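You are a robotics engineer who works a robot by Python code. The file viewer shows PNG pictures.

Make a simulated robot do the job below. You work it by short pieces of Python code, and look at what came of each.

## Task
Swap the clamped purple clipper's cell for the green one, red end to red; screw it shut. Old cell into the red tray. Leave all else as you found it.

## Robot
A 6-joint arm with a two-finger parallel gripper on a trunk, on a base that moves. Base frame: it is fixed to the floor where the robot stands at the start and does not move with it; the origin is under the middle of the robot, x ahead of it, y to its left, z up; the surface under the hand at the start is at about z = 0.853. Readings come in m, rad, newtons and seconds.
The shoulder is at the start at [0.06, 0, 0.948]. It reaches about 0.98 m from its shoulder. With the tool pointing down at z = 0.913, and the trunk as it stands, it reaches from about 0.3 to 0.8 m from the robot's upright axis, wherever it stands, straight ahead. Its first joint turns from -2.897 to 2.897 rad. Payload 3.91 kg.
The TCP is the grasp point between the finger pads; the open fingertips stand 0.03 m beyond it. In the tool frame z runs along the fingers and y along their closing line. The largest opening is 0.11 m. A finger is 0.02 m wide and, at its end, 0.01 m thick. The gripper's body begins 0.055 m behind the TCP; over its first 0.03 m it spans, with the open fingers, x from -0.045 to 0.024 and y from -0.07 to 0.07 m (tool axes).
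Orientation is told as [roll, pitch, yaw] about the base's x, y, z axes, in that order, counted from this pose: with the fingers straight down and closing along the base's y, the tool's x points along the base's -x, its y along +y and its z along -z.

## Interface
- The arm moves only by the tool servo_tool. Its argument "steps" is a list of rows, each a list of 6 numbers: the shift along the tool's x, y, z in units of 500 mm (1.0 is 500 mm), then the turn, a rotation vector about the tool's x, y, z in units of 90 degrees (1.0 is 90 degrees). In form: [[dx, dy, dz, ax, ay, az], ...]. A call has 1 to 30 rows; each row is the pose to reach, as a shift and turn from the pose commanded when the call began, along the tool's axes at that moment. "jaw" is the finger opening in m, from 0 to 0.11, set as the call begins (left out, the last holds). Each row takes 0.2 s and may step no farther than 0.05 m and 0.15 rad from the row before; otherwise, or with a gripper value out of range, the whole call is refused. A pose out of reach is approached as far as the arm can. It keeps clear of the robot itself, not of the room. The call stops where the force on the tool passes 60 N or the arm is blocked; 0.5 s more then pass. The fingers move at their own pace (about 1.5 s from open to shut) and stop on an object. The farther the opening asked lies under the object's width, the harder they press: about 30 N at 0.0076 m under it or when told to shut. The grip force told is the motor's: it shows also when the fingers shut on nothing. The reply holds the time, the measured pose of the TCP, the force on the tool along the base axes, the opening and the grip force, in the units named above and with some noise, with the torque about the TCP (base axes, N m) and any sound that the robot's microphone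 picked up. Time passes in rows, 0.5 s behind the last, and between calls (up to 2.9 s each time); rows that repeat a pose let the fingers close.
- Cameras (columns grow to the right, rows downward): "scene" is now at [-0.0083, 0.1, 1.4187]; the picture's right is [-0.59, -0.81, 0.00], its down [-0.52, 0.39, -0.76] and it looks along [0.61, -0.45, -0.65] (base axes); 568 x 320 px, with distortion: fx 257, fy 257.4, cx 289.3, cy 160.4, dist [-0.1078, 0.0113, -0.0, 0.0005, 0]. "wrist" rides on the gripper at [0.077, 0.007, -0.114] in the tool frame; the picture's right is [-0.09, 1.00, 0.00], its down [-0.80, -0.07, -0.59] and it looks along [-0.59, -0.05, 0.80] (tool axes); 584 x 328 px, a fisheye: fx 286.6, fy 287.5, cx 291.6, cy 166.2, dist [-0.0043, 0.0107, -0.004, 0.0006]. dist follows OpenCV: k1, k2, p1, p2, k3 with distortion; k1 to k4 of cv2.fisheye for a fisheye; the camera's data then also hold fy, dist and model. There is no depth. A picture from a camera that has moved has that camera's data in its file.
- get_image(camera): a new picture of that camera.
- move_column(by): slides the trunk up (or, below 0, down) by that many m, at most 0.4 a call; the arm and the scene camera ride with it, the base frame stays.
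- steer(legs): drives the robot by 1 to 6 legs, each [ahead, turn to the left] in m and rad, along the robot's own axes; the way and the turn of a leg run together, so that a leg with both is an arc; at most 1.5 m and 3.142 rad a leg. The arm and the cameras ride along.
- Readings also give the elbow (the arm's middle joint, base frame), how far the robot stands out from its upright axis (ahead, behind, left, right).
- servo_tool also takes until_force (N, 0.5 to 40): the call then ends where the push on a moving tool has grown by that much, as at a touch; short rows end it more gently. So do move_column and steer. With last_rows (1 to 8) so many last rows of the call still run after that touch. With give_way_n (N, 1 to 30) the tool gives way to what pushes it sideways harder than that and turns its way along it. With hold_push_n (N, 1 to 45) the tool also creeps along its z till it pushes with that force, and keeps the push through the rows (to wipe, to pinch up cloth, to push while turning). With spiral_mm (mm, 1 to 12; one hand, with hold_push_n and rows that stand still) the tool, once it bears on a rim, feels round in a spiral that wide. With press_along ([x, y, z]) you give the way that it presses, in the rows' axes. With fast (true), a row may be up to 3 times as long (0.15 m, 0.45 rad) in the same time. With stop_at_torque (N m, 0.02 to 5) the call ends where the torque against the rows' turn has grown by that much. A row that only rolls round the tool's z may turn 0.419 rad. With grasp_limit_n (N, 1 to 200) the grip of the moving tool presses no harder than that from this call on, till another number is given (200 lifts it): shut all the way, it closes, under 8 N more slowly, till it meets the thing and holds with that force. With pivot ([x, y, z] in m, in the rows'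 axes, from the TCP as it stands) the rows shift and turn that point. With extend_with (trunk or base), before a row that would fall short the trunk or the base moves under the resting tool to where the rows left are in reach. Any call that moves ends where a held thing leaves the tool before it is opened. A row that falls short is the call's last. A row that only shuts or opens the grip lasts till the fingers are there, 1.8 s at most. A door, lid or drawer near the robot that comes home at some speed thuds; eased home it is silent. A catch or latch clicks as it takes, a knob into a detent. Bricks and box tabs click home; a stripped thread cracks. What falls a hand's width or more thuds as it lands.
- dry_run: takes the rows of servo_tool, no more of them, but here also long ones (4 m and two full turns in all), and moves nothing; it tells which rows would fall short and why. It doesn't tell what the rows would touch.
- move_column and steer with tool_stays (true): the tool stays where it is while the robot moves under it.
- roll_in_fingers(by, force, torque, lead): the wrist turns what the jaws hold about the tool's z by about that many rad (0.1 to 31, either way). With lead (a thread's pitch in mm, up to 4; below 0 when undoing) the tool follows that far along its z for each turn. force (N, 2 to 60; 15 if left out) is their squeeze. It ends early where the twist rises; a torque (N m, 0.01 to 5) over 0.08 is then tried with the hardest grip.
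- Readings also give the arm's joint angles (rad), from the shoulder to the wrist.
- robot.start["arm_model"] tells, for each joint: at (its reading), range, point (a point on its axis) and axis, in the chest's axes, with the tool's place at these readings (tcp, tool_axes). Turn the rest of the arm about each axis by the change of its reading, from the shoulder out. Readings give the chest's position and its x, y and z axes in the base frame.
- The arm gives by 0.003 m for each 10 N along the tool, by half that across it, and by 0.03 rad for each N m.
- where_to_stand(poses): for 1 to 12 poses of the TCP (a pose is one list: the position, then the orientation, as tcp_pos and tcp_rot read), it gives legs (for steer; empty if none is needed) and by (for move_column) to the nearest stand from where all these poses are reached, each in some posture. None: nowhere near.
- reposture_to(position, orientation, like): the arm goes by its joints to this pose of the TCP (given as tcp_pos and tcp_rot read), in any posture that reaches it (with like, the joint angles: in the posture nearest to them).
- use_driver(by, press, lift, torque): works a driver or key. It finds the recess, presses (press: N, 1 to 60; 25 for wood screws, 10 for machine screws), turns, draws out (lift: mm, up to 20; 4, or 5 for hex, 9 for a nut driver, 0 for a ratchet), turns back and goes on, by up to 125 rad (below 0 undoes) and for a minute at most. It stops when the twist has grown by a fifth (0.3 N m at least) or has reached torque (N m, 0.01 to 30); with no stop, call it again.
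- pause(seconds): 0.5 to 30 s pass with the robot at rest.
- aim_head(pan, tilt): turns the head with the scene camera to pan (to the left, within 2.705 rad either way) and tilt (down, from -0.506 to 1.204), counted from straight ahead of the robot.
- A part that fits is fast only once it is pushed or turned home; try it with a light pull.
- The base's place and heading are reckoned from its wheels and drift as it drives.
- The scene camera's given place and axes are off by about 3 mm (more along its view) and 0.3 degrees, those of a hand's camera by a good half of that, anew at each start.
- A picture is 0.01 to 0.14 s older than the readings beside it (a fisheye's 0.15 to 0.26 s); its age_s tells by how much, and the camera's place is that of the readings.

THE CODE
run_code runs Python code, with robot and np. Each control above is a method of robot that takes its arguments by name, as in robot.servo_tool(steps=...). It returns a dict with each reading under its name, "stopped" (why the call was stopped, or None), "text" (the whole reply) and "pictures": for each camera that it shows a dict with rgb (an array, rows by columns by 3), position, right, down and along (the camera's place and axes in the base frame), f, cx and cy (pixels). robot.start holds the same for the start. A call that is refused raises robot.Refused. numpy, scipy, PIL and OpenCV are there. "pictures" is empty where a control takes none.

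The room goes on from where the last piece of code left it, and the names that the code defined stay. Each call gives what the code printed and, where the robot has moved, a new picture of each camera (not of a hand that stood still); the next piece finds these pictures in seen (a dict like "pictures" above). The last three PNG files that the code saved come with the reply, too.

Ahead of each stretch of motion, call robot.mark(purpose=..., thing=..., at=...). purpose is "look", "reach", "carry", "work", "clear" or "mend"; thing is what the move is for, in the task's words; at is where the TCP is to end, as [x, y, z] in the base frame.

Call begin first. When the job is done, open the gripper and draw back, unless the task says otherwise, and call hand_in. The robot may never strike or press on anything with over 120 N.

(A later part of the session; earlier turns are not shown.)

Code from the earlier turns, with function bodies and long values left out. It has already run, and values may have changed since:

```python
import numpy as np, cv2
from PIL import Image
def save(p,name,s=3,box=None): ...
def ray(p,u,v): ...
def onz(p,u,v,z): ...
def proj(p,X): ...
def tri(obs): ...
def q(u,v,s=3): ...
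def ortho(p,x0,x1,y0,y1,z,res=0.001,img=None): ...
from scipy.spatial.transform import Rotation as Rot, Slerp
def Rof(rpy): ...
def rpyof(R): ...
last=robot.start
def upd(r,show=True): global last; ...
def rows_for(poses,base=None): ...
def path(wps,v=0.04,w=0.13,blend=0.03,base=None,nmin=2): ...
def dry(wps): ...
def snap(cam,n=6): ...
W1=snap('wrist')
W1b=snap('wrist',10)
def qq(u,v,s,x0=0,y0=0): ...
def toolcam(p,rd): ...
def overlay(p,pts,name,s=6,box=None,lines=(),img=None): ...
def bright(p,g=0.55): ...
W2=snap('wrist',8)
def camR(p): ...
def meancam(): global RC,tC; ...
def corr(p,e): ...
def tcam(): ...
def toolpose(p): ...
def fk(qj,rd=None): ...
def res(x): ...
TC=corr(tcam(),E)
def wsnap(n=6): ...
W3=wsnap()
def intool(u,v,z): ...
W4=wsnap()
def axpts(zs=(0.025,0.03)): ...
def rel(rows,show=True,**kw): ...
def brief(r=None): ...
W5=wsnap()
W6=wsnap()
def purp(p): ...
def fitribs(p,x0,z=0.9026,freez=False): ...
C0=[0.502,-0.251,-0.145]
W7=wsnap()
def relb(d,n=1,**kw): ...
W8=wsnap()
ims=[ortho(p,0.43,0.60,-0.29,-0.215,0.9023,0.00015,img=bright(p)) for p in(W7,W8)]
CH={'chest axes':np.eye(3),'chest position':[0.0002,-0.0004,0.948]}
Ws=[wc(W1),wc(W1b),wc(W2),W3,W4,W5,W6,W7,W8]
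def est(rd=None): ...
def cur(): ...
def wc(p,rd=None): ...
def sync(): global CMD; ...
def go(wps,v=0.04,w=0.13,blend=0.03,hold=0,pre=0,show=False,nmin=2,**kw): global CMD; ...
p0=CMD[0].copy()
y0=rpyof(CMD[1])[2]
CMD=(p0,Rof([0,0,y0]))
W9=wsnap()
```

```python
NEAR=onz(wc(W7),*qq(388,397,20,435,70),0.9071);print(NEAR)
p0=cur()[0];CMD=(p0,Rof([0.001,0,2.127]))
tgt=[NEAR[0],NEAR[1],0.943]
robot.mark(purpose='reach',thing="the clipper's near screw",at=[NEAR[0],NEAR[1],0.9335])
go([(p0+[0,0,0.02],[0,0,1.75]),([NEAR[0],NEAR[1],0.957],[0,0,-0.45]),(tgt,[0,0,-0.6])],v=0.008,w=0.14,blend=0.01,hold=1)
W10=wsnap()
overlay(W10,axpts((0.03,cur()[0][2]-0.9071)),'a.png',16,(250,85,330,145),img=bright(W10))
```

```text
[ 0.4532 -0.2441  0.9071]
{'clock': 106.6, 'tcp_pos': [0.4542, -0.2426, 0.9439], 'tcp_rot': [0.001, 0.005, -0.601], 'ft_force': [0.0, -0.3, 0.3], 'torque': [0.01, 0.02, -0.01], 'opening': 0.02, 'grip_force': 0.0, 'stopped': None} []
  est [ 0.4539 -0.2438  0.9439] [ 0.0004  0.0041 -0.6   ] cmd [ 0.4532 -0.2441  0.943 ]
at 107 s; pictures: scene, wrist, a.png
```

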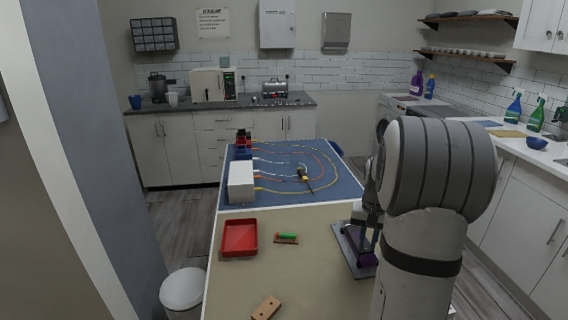

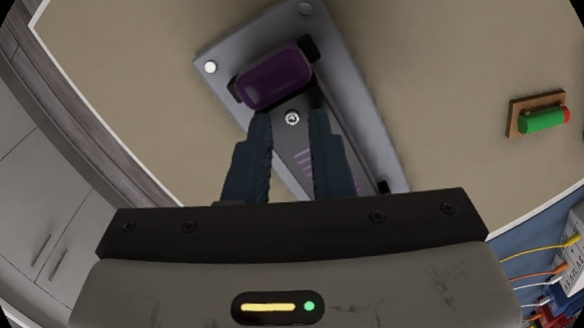

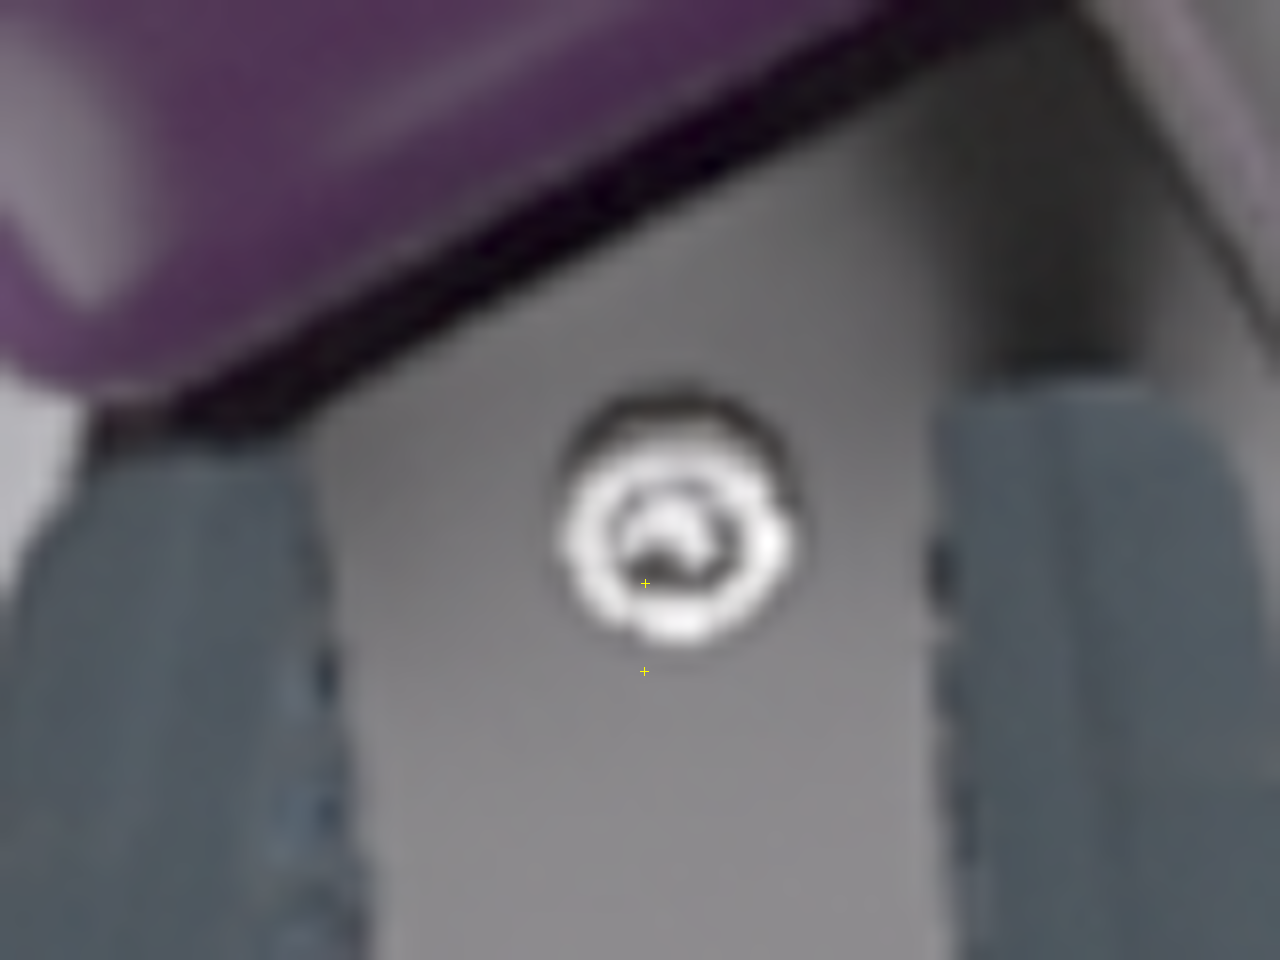

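```python
X=onz(W10,*qq(676,541,16,250,85),0.9071);print(X)
NEAR=X.copy()
off=CMD[0]-cur()[0]
tgt=np.array([X[0]+off[0]*.7,X[1]+off[1]*.7,0.9328])
robot.mark(purpose='reach',thing="the clipper's near screw",at=list(tgt))
go([(tgt,[0,0,-0.6])],v=0.006,jaw=0.016)
W11=wsnap()
overlay(W11,axpts((0.03,cur()[0][2]-0.9071)),'a.png',16,(250,95,330,155),img=bright(W11))
robot.mark(purpose='work',thing="the clipper's near screw",at=list(tgt))
rel([[0]*6],False,jaw=0.0,grasp_limit_n=200);brief()
r=rel([[0,0,0,0,0,-0.05*(i+1)] for i in range(6)],stop_at_torque=0.06)
W12=wsnap()
overlay(W12,axpts((0.03,cur()[0][2]-0.9071)),'b.png',16,(250,95,330,155),img=bright(W12))
```

```text
[ 0.4532 -0.2418  0.9071]
{'clock': 107.8, 'tcp_pos': [0.4537, -0.2426, 0.9333], 'tcp_rot': [0.001, 0.005, -0.601], 'ft_force': [-0.6, 0.1, 0.8], 'torque': [-0.02, -0.03, 0.01], 'opening': 0.0161, 'grip_force': 0.0, 'stopped': None} []
  est [ 0.4533 -0.2423  0.9328] [ 0.0003  0.0051 -0.6   ] cmd [ 0.4527 -0.242   0.9328]
{'clock': 108.6, 'tcp_pos': [0.4528, -0.2421, 0.9338], 'tcp_rot': [0.001, 0.005, -0.601], 'ft_force': [-1.0, -1.2, 0.0], 'mean force': [-0.16, -0.91, 0.28], 'torque': [-0.05, -0.01, 0.0], 'opening': 0.0075, 'grip_force': 30.0, 'stopped': None} []
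clock: 110.5
tcp_pos: [0.4529, -0.2421, 0.9338]
tcp_rot: [-0.001, 0.009, -0.411]
ft_force: [-0.9, -0.3, 0.2]
torque: [0.0, 0.03, 0.03]
opening: 0.0075
grip_force: 29.6
joint angles: [0.552, 0.265, 0.0, 1.934, -0.003, 0.949, -0.138]
elbow: [0.1796, -0.0723, 1.3239]
joints allow a turn about the tool's z of: [3.142, -2.793]
trunk travel left (down, up): [-0.373, 0.237]
robot x, y, heading: [-0.0009, 0.0008, -0.0]
stands out: [0.512, 0.26, 0.263, 0.304]
chest position: [0.0002, 0.0, 0.9472]
chest axes: [[1.0, 0.0, 0.0], [0.0, 1.0, 0.0], [0.0, 0.0, 1.0]]
head pan, tilt: [-0.298, 0.45]
stopped in row 5: the torque grew by the amount asked; the commanded pose is now the measured one
at 111 s; pictures: scene, wrist, a.png, b.png
```

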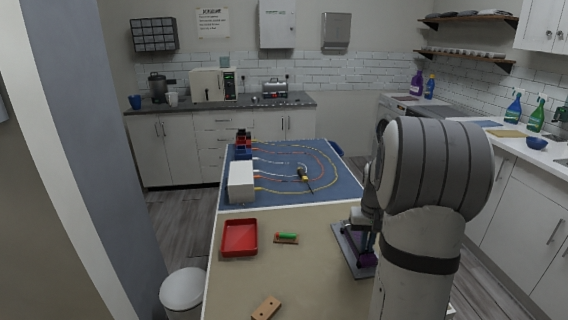

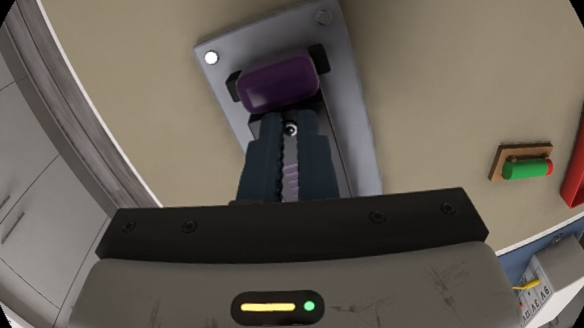

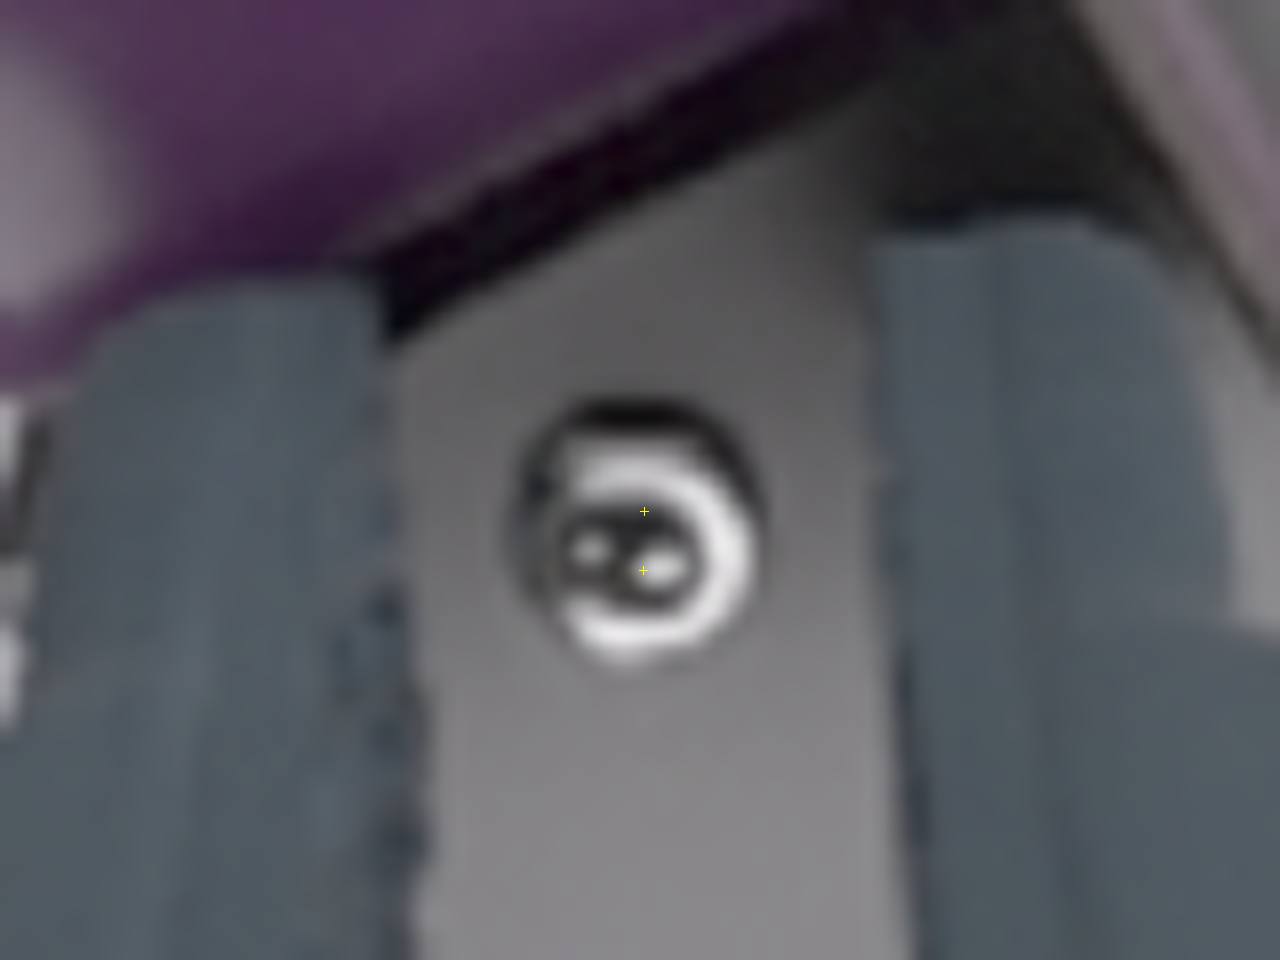

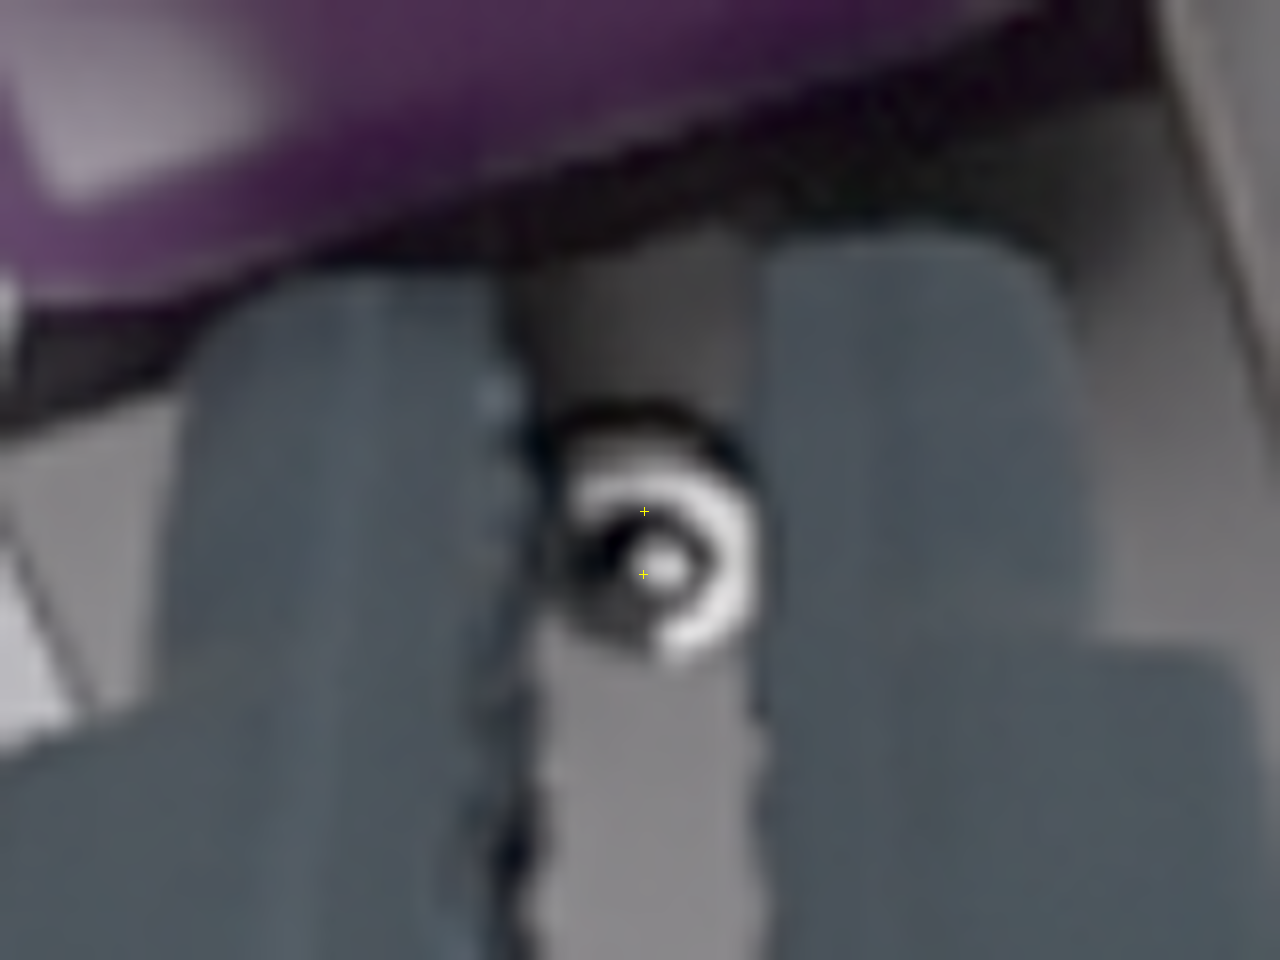

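```python
r=rel([[0,0,0,0,0,-0.15*(i+1)] for i in range(5)],stop_at_torque=0.12)
if not r['stopped']:
    r=upd(robot.roll_in_fingers(by=-31,force=25,lead=-0.8))
W13=wsnap()
overlay(W13,axpts((0.03,cur()[0][2]-0.9071)),'a.png',16,(250,95,330,155),img=bright(W13))
print(cur()[0])
```

```text
clock: 112.0
tcp_pos: [0.453, -0.2421, 0.9339]
tcp_rot: [0.004, 0.008, 0.34]
ft_force: [-3.2, 0.9, 0.1]
torque: [0.04, 0.07, 0.02]
opening: 0.0075
grip_force: 30.3
joint angles: [0.552, 0.265, 0.0, 1.932, -0.003, 0.951, -0.892]
elbow: [0.1815, -0.0749, 1.3242]
joints allow a turn about the tool's z of: [3.84, -2.094]
trunk travel left (down, up): [-0.373, 0.237]
robot x, y, heading: [-0.0009, 0.0008, -0.0]
stands out: [0.512, 0.26, 0.263, 0.304]
chest position: [0.0001, 0.0, 0.9471]
chest axes: [[1.0, 0.0, 0.0001], [0.0, 1.0, 0.0], [-0.0001, 0.0, 1.0]]
head pan, tilt: [-0.298, 0.45]
clock: 173.9
tcp_pos: [0.4536, -0.2425, 0.9357]
tcp_rot: [0.006, -0.005, 2.13]
ft_force: [0.0, 0.2, -0.2]
mean force: [0.07, 0.19, 0.32]
torque: [-0.02, 0.04, -0.01]
opening: 0.0151
grip_force: 0.0
joint angles: [0.552, 0.26, 0.0, 1.929, -0.003, 0.958, -2.677]
elbow: [0.1806, -0.0754, 1.3243]
trunk travel left (down, up): [-0.373, 0.237]
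robot x, y, heading: [-0.0009, 0.0008, -0.0]
stands out: [0.514, 0.26, 0.263, 0.338]
chest position: [0.0003, 0.0, 0.9471]
chest axes: [[1.0, 0.0, -0.0001], [0.0, 1.0, 0.0], [0.0001, 0.0, 1.0]]
head pan, tilt: [-0.298, 0.45]
fingers rolled: -30.02
strokes: 11
[ 0.4532 -0.2427  0.9359]
at 174 s; pictures: scene, wrist, a.png
```

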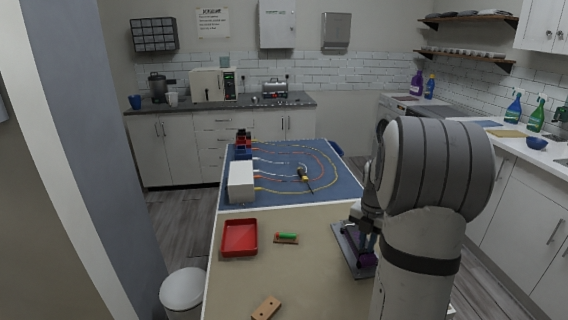

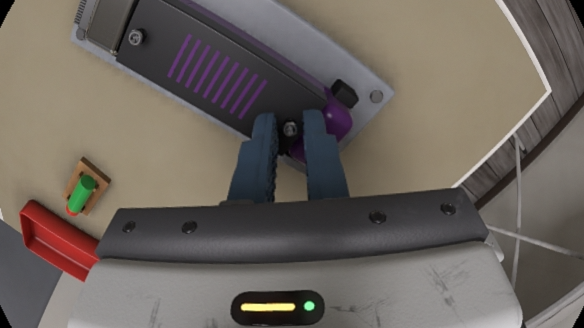

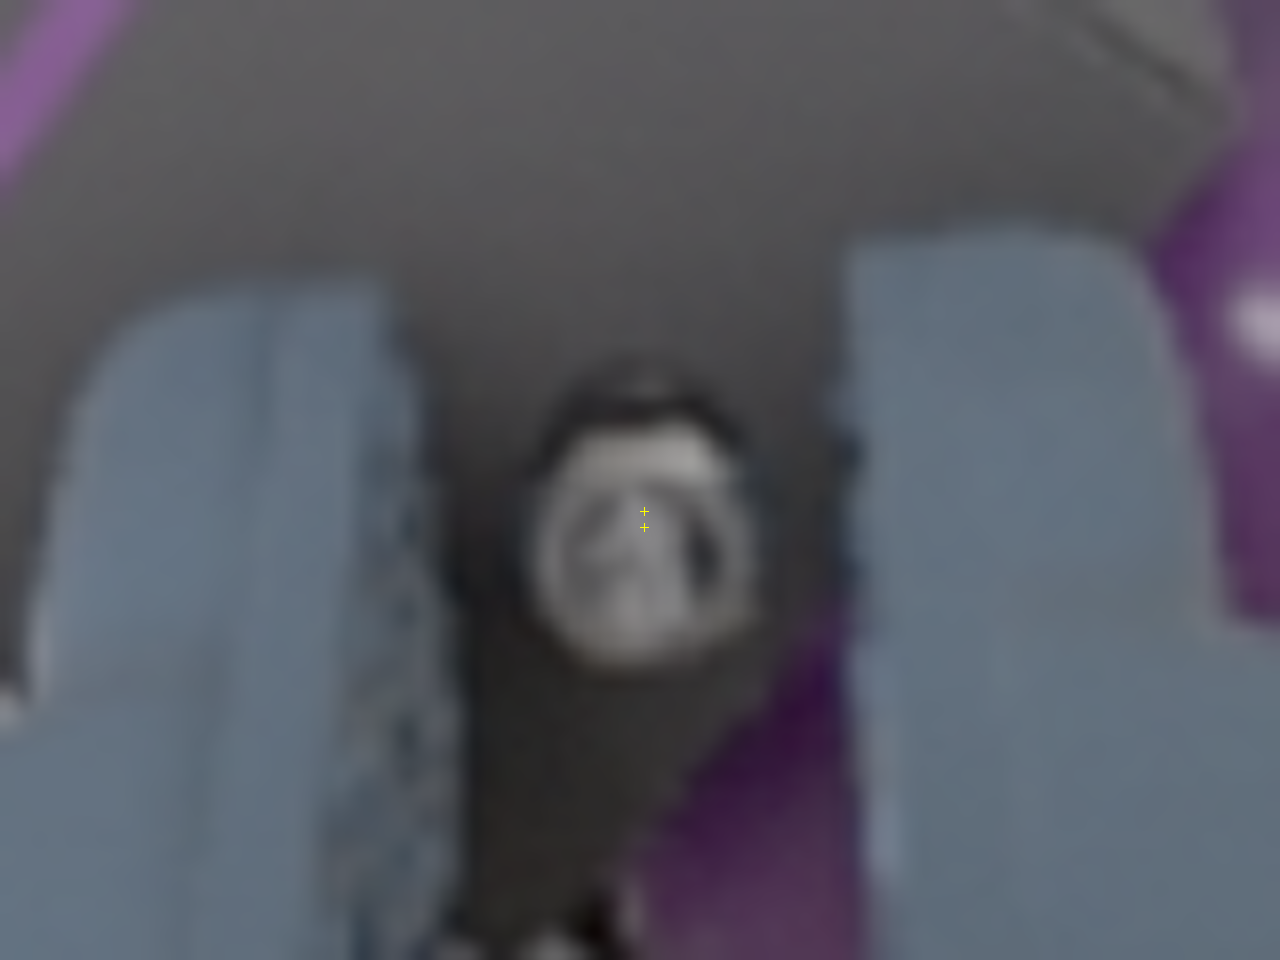

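```python
print(fitribs(W13,C0))
r=upd(robot.roll_in_fingers(by=-25,force=25,lead=-0.8))
W14=wsnap();print(fitribs(W14,C0))
overlay(W14,axpts((0.03,cur()[0][2]-0.9071)),'a.png',16,(250,95,330,155),img=bright(W14))
print(cur()[0])
ims=[ortho(p,0.42,0.59,-0.29,-0.215,0.9023,0.00015,img=bright(p)) for p in(W13,W14)]
Image.fromarray(np.hstack(ims)).save('b.png')
```

```text
[ 0.5027 -0.2508 -0.1567  0.9026  0.9598]
clock: 184.2
tcp_pos: [0.4537, -0.2417, 0.9414]
tcp_rot: [0.005, -0.006, 2.132]
ft_force: [0.0, -0.4, 0.2]
torque: [0.02, -0.01, -0.01]
opening: 0.0079
grip_force: 22.8
joint angles: [0.553, 0.257, 0.0, 1.92, -0.002, 0.974, -2.684]
elbow: [0.1789, -0.0698, 1.3253]
trunk travel left (down, up): [-0.373, 0.237]
robot x, y, heading: [-0.0009, 0.0008, -0.0]
stands out: [0.514, 0.26, 0.263, 0.339]
chest position: [0.0003, 0.0, 0.9472]
chest axes: [[1.0, 0.0, -0.0001], [0.0, 1.0, 0.0], [0.0001, 0.0, 1.0]]
head pan, tilt: [-0.298, 0.45]
fingers rolled: -3.142
strokes: 2
stopped: it has come off its thread and is still held
[ 0.5026 -0.2505 -0.1564  0.9026  0.9568]
[ 0.4532 -0.2428  0.9406]
at 184 s; pictures: scene, wrist, a.png, b.png
```

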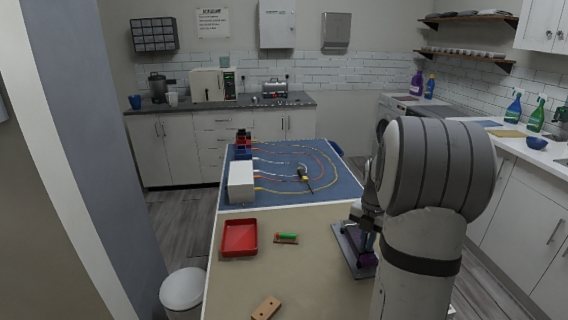

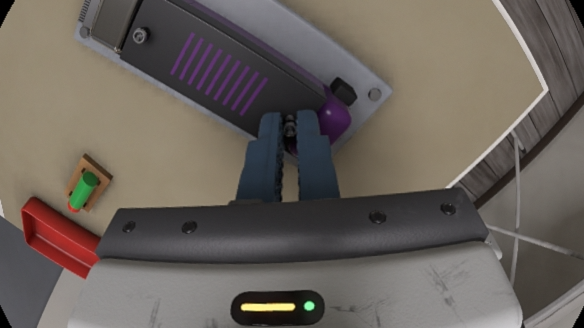

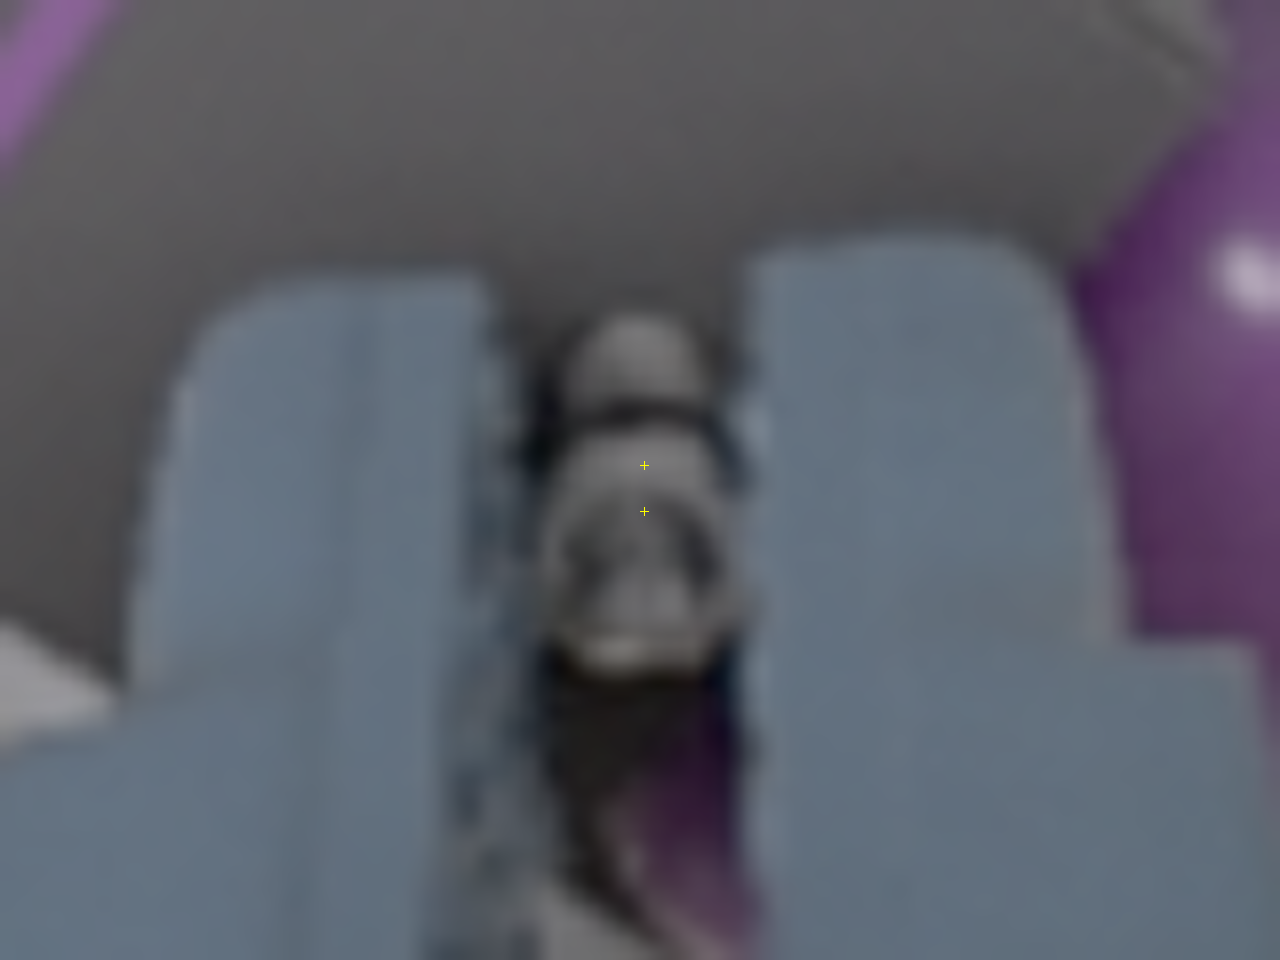

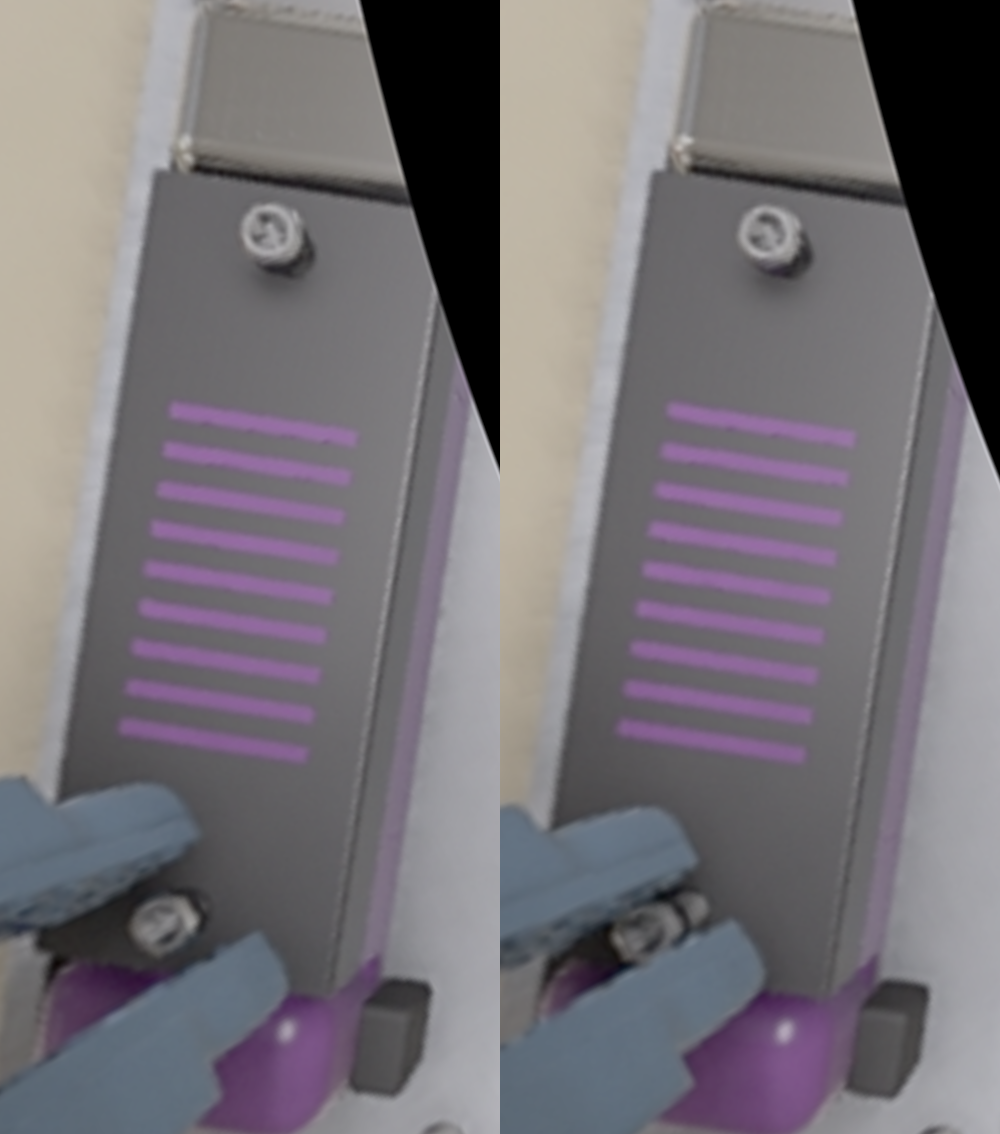

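```python
sync();p0=CMD[0].copy();y0=rpyof(CMD[1])[2]
print(rpyof(CMD[1]))
robot.mark(purpose='carry',thing="the clipper's near screw",at=list(p0-[0,0,0.004]))
go([(p0-[0,0,0.004],CMD[1])],v=0.002,until_force=1.5)
robot.mark(purpose='clear',thing="the clipper's near screw",at=list(CMD[0]))
rel([[0]*6],False,jaw=0.018);brief()
COV=np.array([0.5025,-0.2505]);CY=-0.155
tgt=[COV[0],COV[1],0.945]
robot.mark(purpose='reach',thing="the clipper's cover",at=[COV[0],COV[1],0.9205])
go([(CMD[0]+[0,0,0.02],[0,0,1.75]),([COV[0],COV[1],0.957],[0,0,0.05]),(tgt,[0,0,CY])],v=0.008,w=0.14,blend=0.01,hold=1,jaw=0.058)
W15=wsnap();print(fitribs(W15,C0))
save(W15,'a.png',3)
def rect(c,yaw,l,w,z,x0=0):
    u=np.array([np.cos(yaw),np.sin(yaw),0]);v=np.array([-np.sin(yaw),np.cos(yaw),0]);c=np.array([c[0],c[1],z])+u*x0
    K=[c+a*l/2*u+b*w/2*v for a,b in((1,1),(1,-1),(-1,-1),(-1,1),(1,1))]
    return np.vstack([np.linspace(K[i],K[i+1],12) for i in range(4)])
f=fitribs(wc(W7),C0)
overlay(wc(W7),[],'b.png',6,(220,10,500,170),lines=[rect(f,f[2],0.12,0.042,0.9023),rect(f,f[2],0.12,0.042,0.8863)],img=bright(W7))
```

```text
[ 0.0053 -0.0068  2.1321]
{'clock': 185.2, 'tcp_pos': [0.4539, -0.2439, 0.9369], 'tcp_rot': [0.005, -0.006, 2.132], 'ft_force': [-0.3, -0.5, 0.0], 'torque': [0.02, 0.0, 0.05], 'opening': 0.0079, 'grip_force': 22.2, 'stopped': None} []
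  est [ 0.4537 -0.2436  0.937 ] [ 0.0051 -0.0063  2.1321] cmd [ 0.4532 -0.2428  0.9366]
{'clock': 185.8, 'tcp_pos': [0.4535, -0.2426, 0.9379], 'tcp_rot': [0.005, -0.006, 2.132], 'ft_force': [0.3, 0.5, 0.1], 'mean force': [-0.06, 0.22, -0.15], 'torque': [-0.02, 0.01, -0.02], 'opening': 0.0181, 'grip_force': 0.1, 'stopped': None} []
{'clock': 190.1, 'tcp_pos': [0.5032, -0.2504, 0.9448], 'tcp_rot': [-0.001, 0.002, -0.15], 'ft_force': [-1.1, 0.4, 0.3], 'torque': [0.01, 0.01, -0.01], 'opening': 0.058, 'grip_force': 0.0, 'stopped': None} []
  est [ 0.5021 -0.2496  0.9446] [-0.0009  0.0024 -0.1504] cmd [ 0.5025 -0.2505  0.945 ]
[ 0.5022 -0.2497 -0.1576  0.9026  0.7915]
at 190 s; pictures: scene, wrist, a.png, b.png
```

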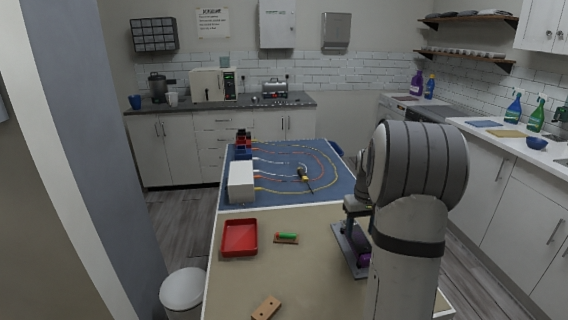

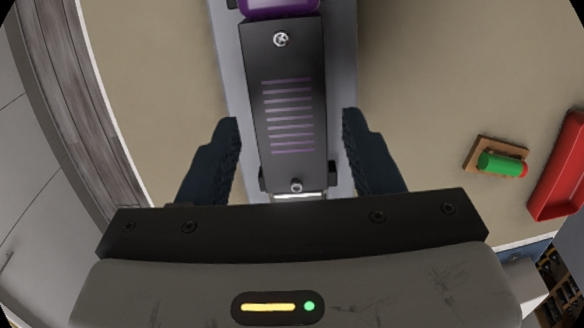

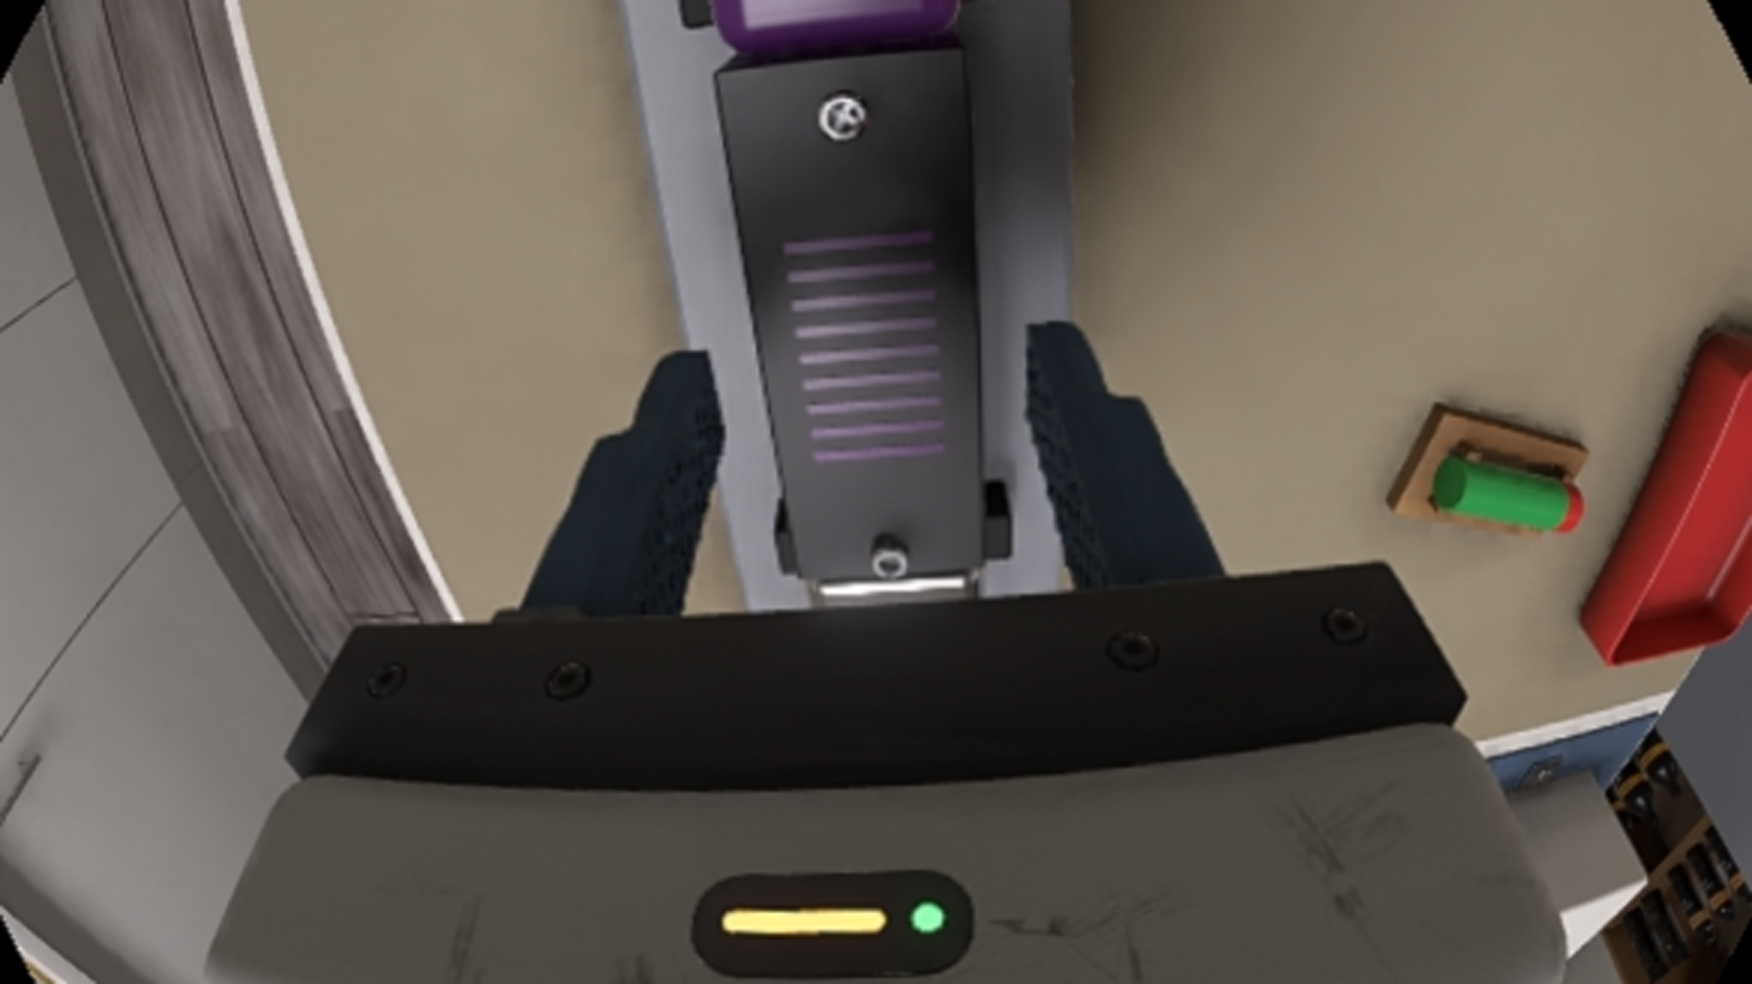

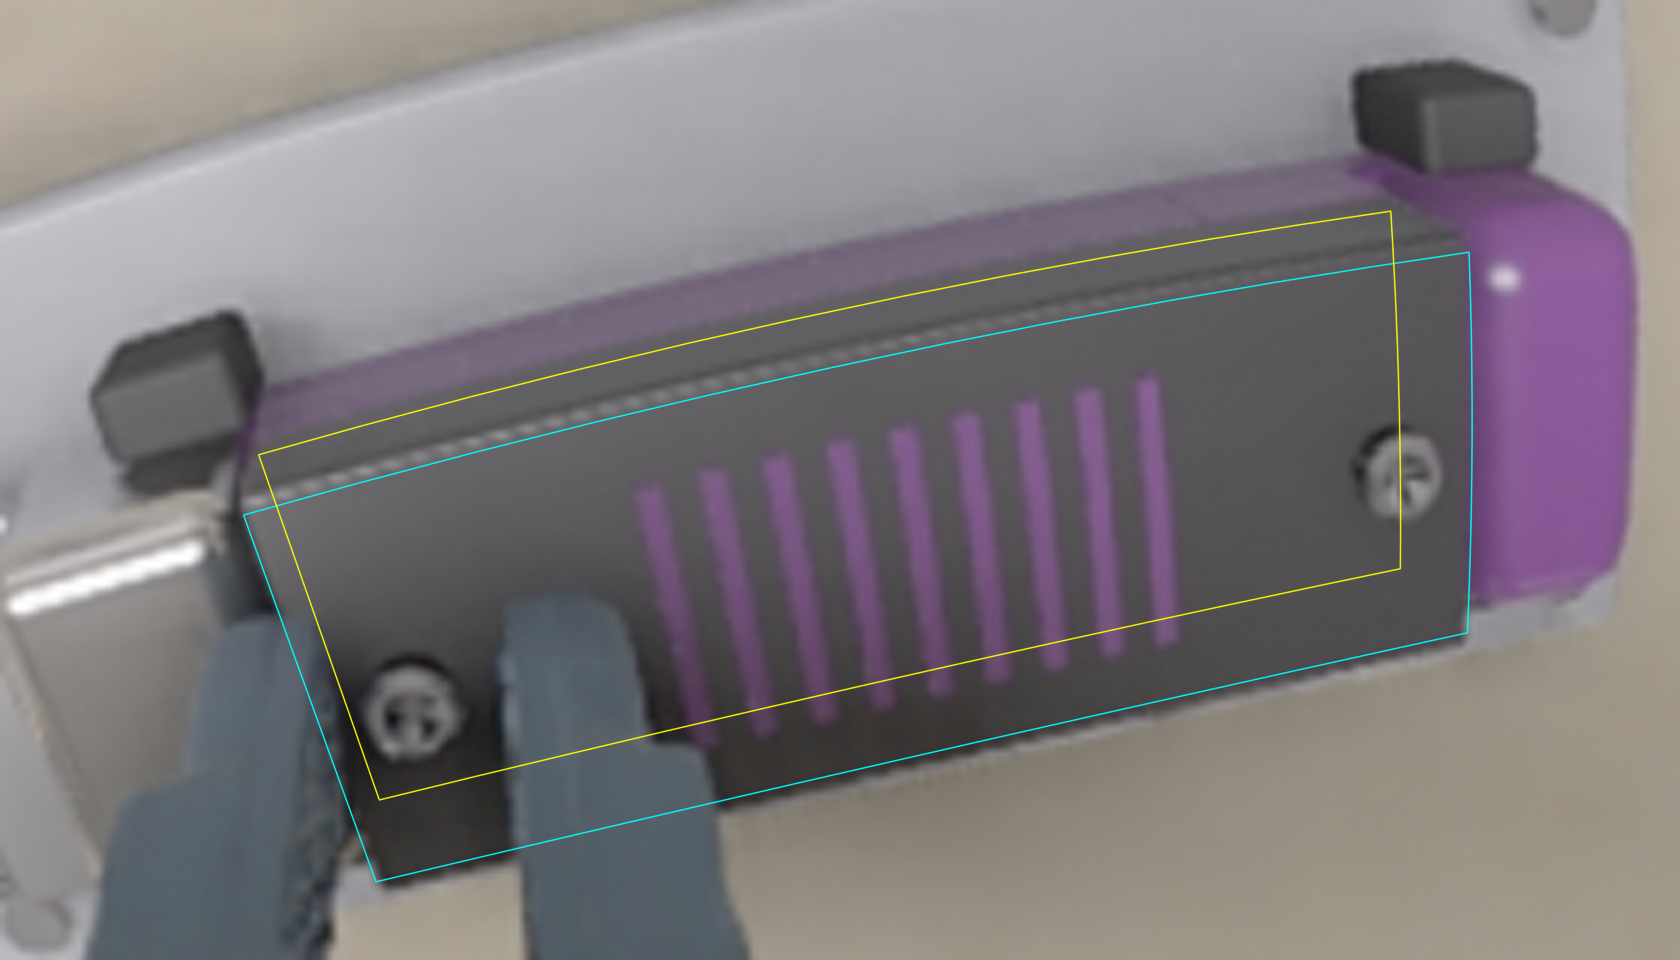

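```python
tgt=np.array([0.5025,-0.2505,0.9208]);CY=-0.158
robot.mark(purpose='reach',thing="the clipper's cover",at=list(tgt))
go([(tgt,[0,0,CY])],v=0.012,jaw=0.054)
W16=wsnap();print(fitribs(W16,C0))
rel([[0]*6],False,jaw=0.0,grasp_limit_n=20);brief()
W17=wsnap();print(fitribs(W17,C0));GRIPCMD=CMD
robot.mark(purpose='carry',thing="the clipper's cover",at=[0.49,-0.135,0.889])
go([(tgt+[0,0,0.03],[0,0,CY])],v=0.005,until_force=6)
W18=wsnap()
save(W17,'a.png',5,(180,0,400,210));save(W18,'b.png',5,(180,0,400,210))
S7=snap('scene');save(S7,'c.png',12,(320,195,400,290))
```

```text
{'clock': 191.3, 'tcp_pos': [0.5017, -0.2514, 0.9228], 'tcp_rot': [0.001, 0.002, -0.16], 'ft_force': [-0.5, -0.2, -0.6], 'torque': [0.0, -0.02, 0.03], 'opening': 0.0538, 'grip_force': 0.1, 'stopped': None} []
  est [ 0.5017 -0.2507  0.9218] [ 0.0002  0.0028 -0.1604] cmd [ 0.5025 -0.2505  0.9208]
[ 0.5021 -0.2504 -0.1568  0.9026  0.734 ]
{'clock': 192.3, 'tcp_pos': [0.5019, -0.2516, 0.9225], 'tcp_rot': [0.001, 0.002, -0.16], 'ft_force': [-1.0, -0.4, -0.2], 'mean force': [-0.26, -0.1, 0.06], 'torque': [-0.01, 0.01, -0.01], 'opening': 0.0457, 'grip_force': 17.4, 'stopped': None} []
[ 0.5024 -0.2506 -0.156   0.9026  0.7276]
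{'clock': 193.8, 'tcp_pos': [0.5019, -0.25, 0.9273], 'tcp_rot': [0.0, 0.003, -0.157], 'ft_force': [0.2, 0.9, -0.4], 'torque': [0.03, -0.03, 0.06], 'opening': 0.0452, 'grip_force': 17.6, 'stopped': "stopped in row 5: the force on the tool changed by as much as was asked; the commanded pose now lies on the row's line, as far along as the tool got"} []
  est [ 0.5023 -0.2506  0.9273] [-0.0003  0.0033 -0.1564] cmd [ 0.5025 -0.2505  0.9273]
at 194 s; pictures: scene, wrist, a.png, b.png, c.png
```

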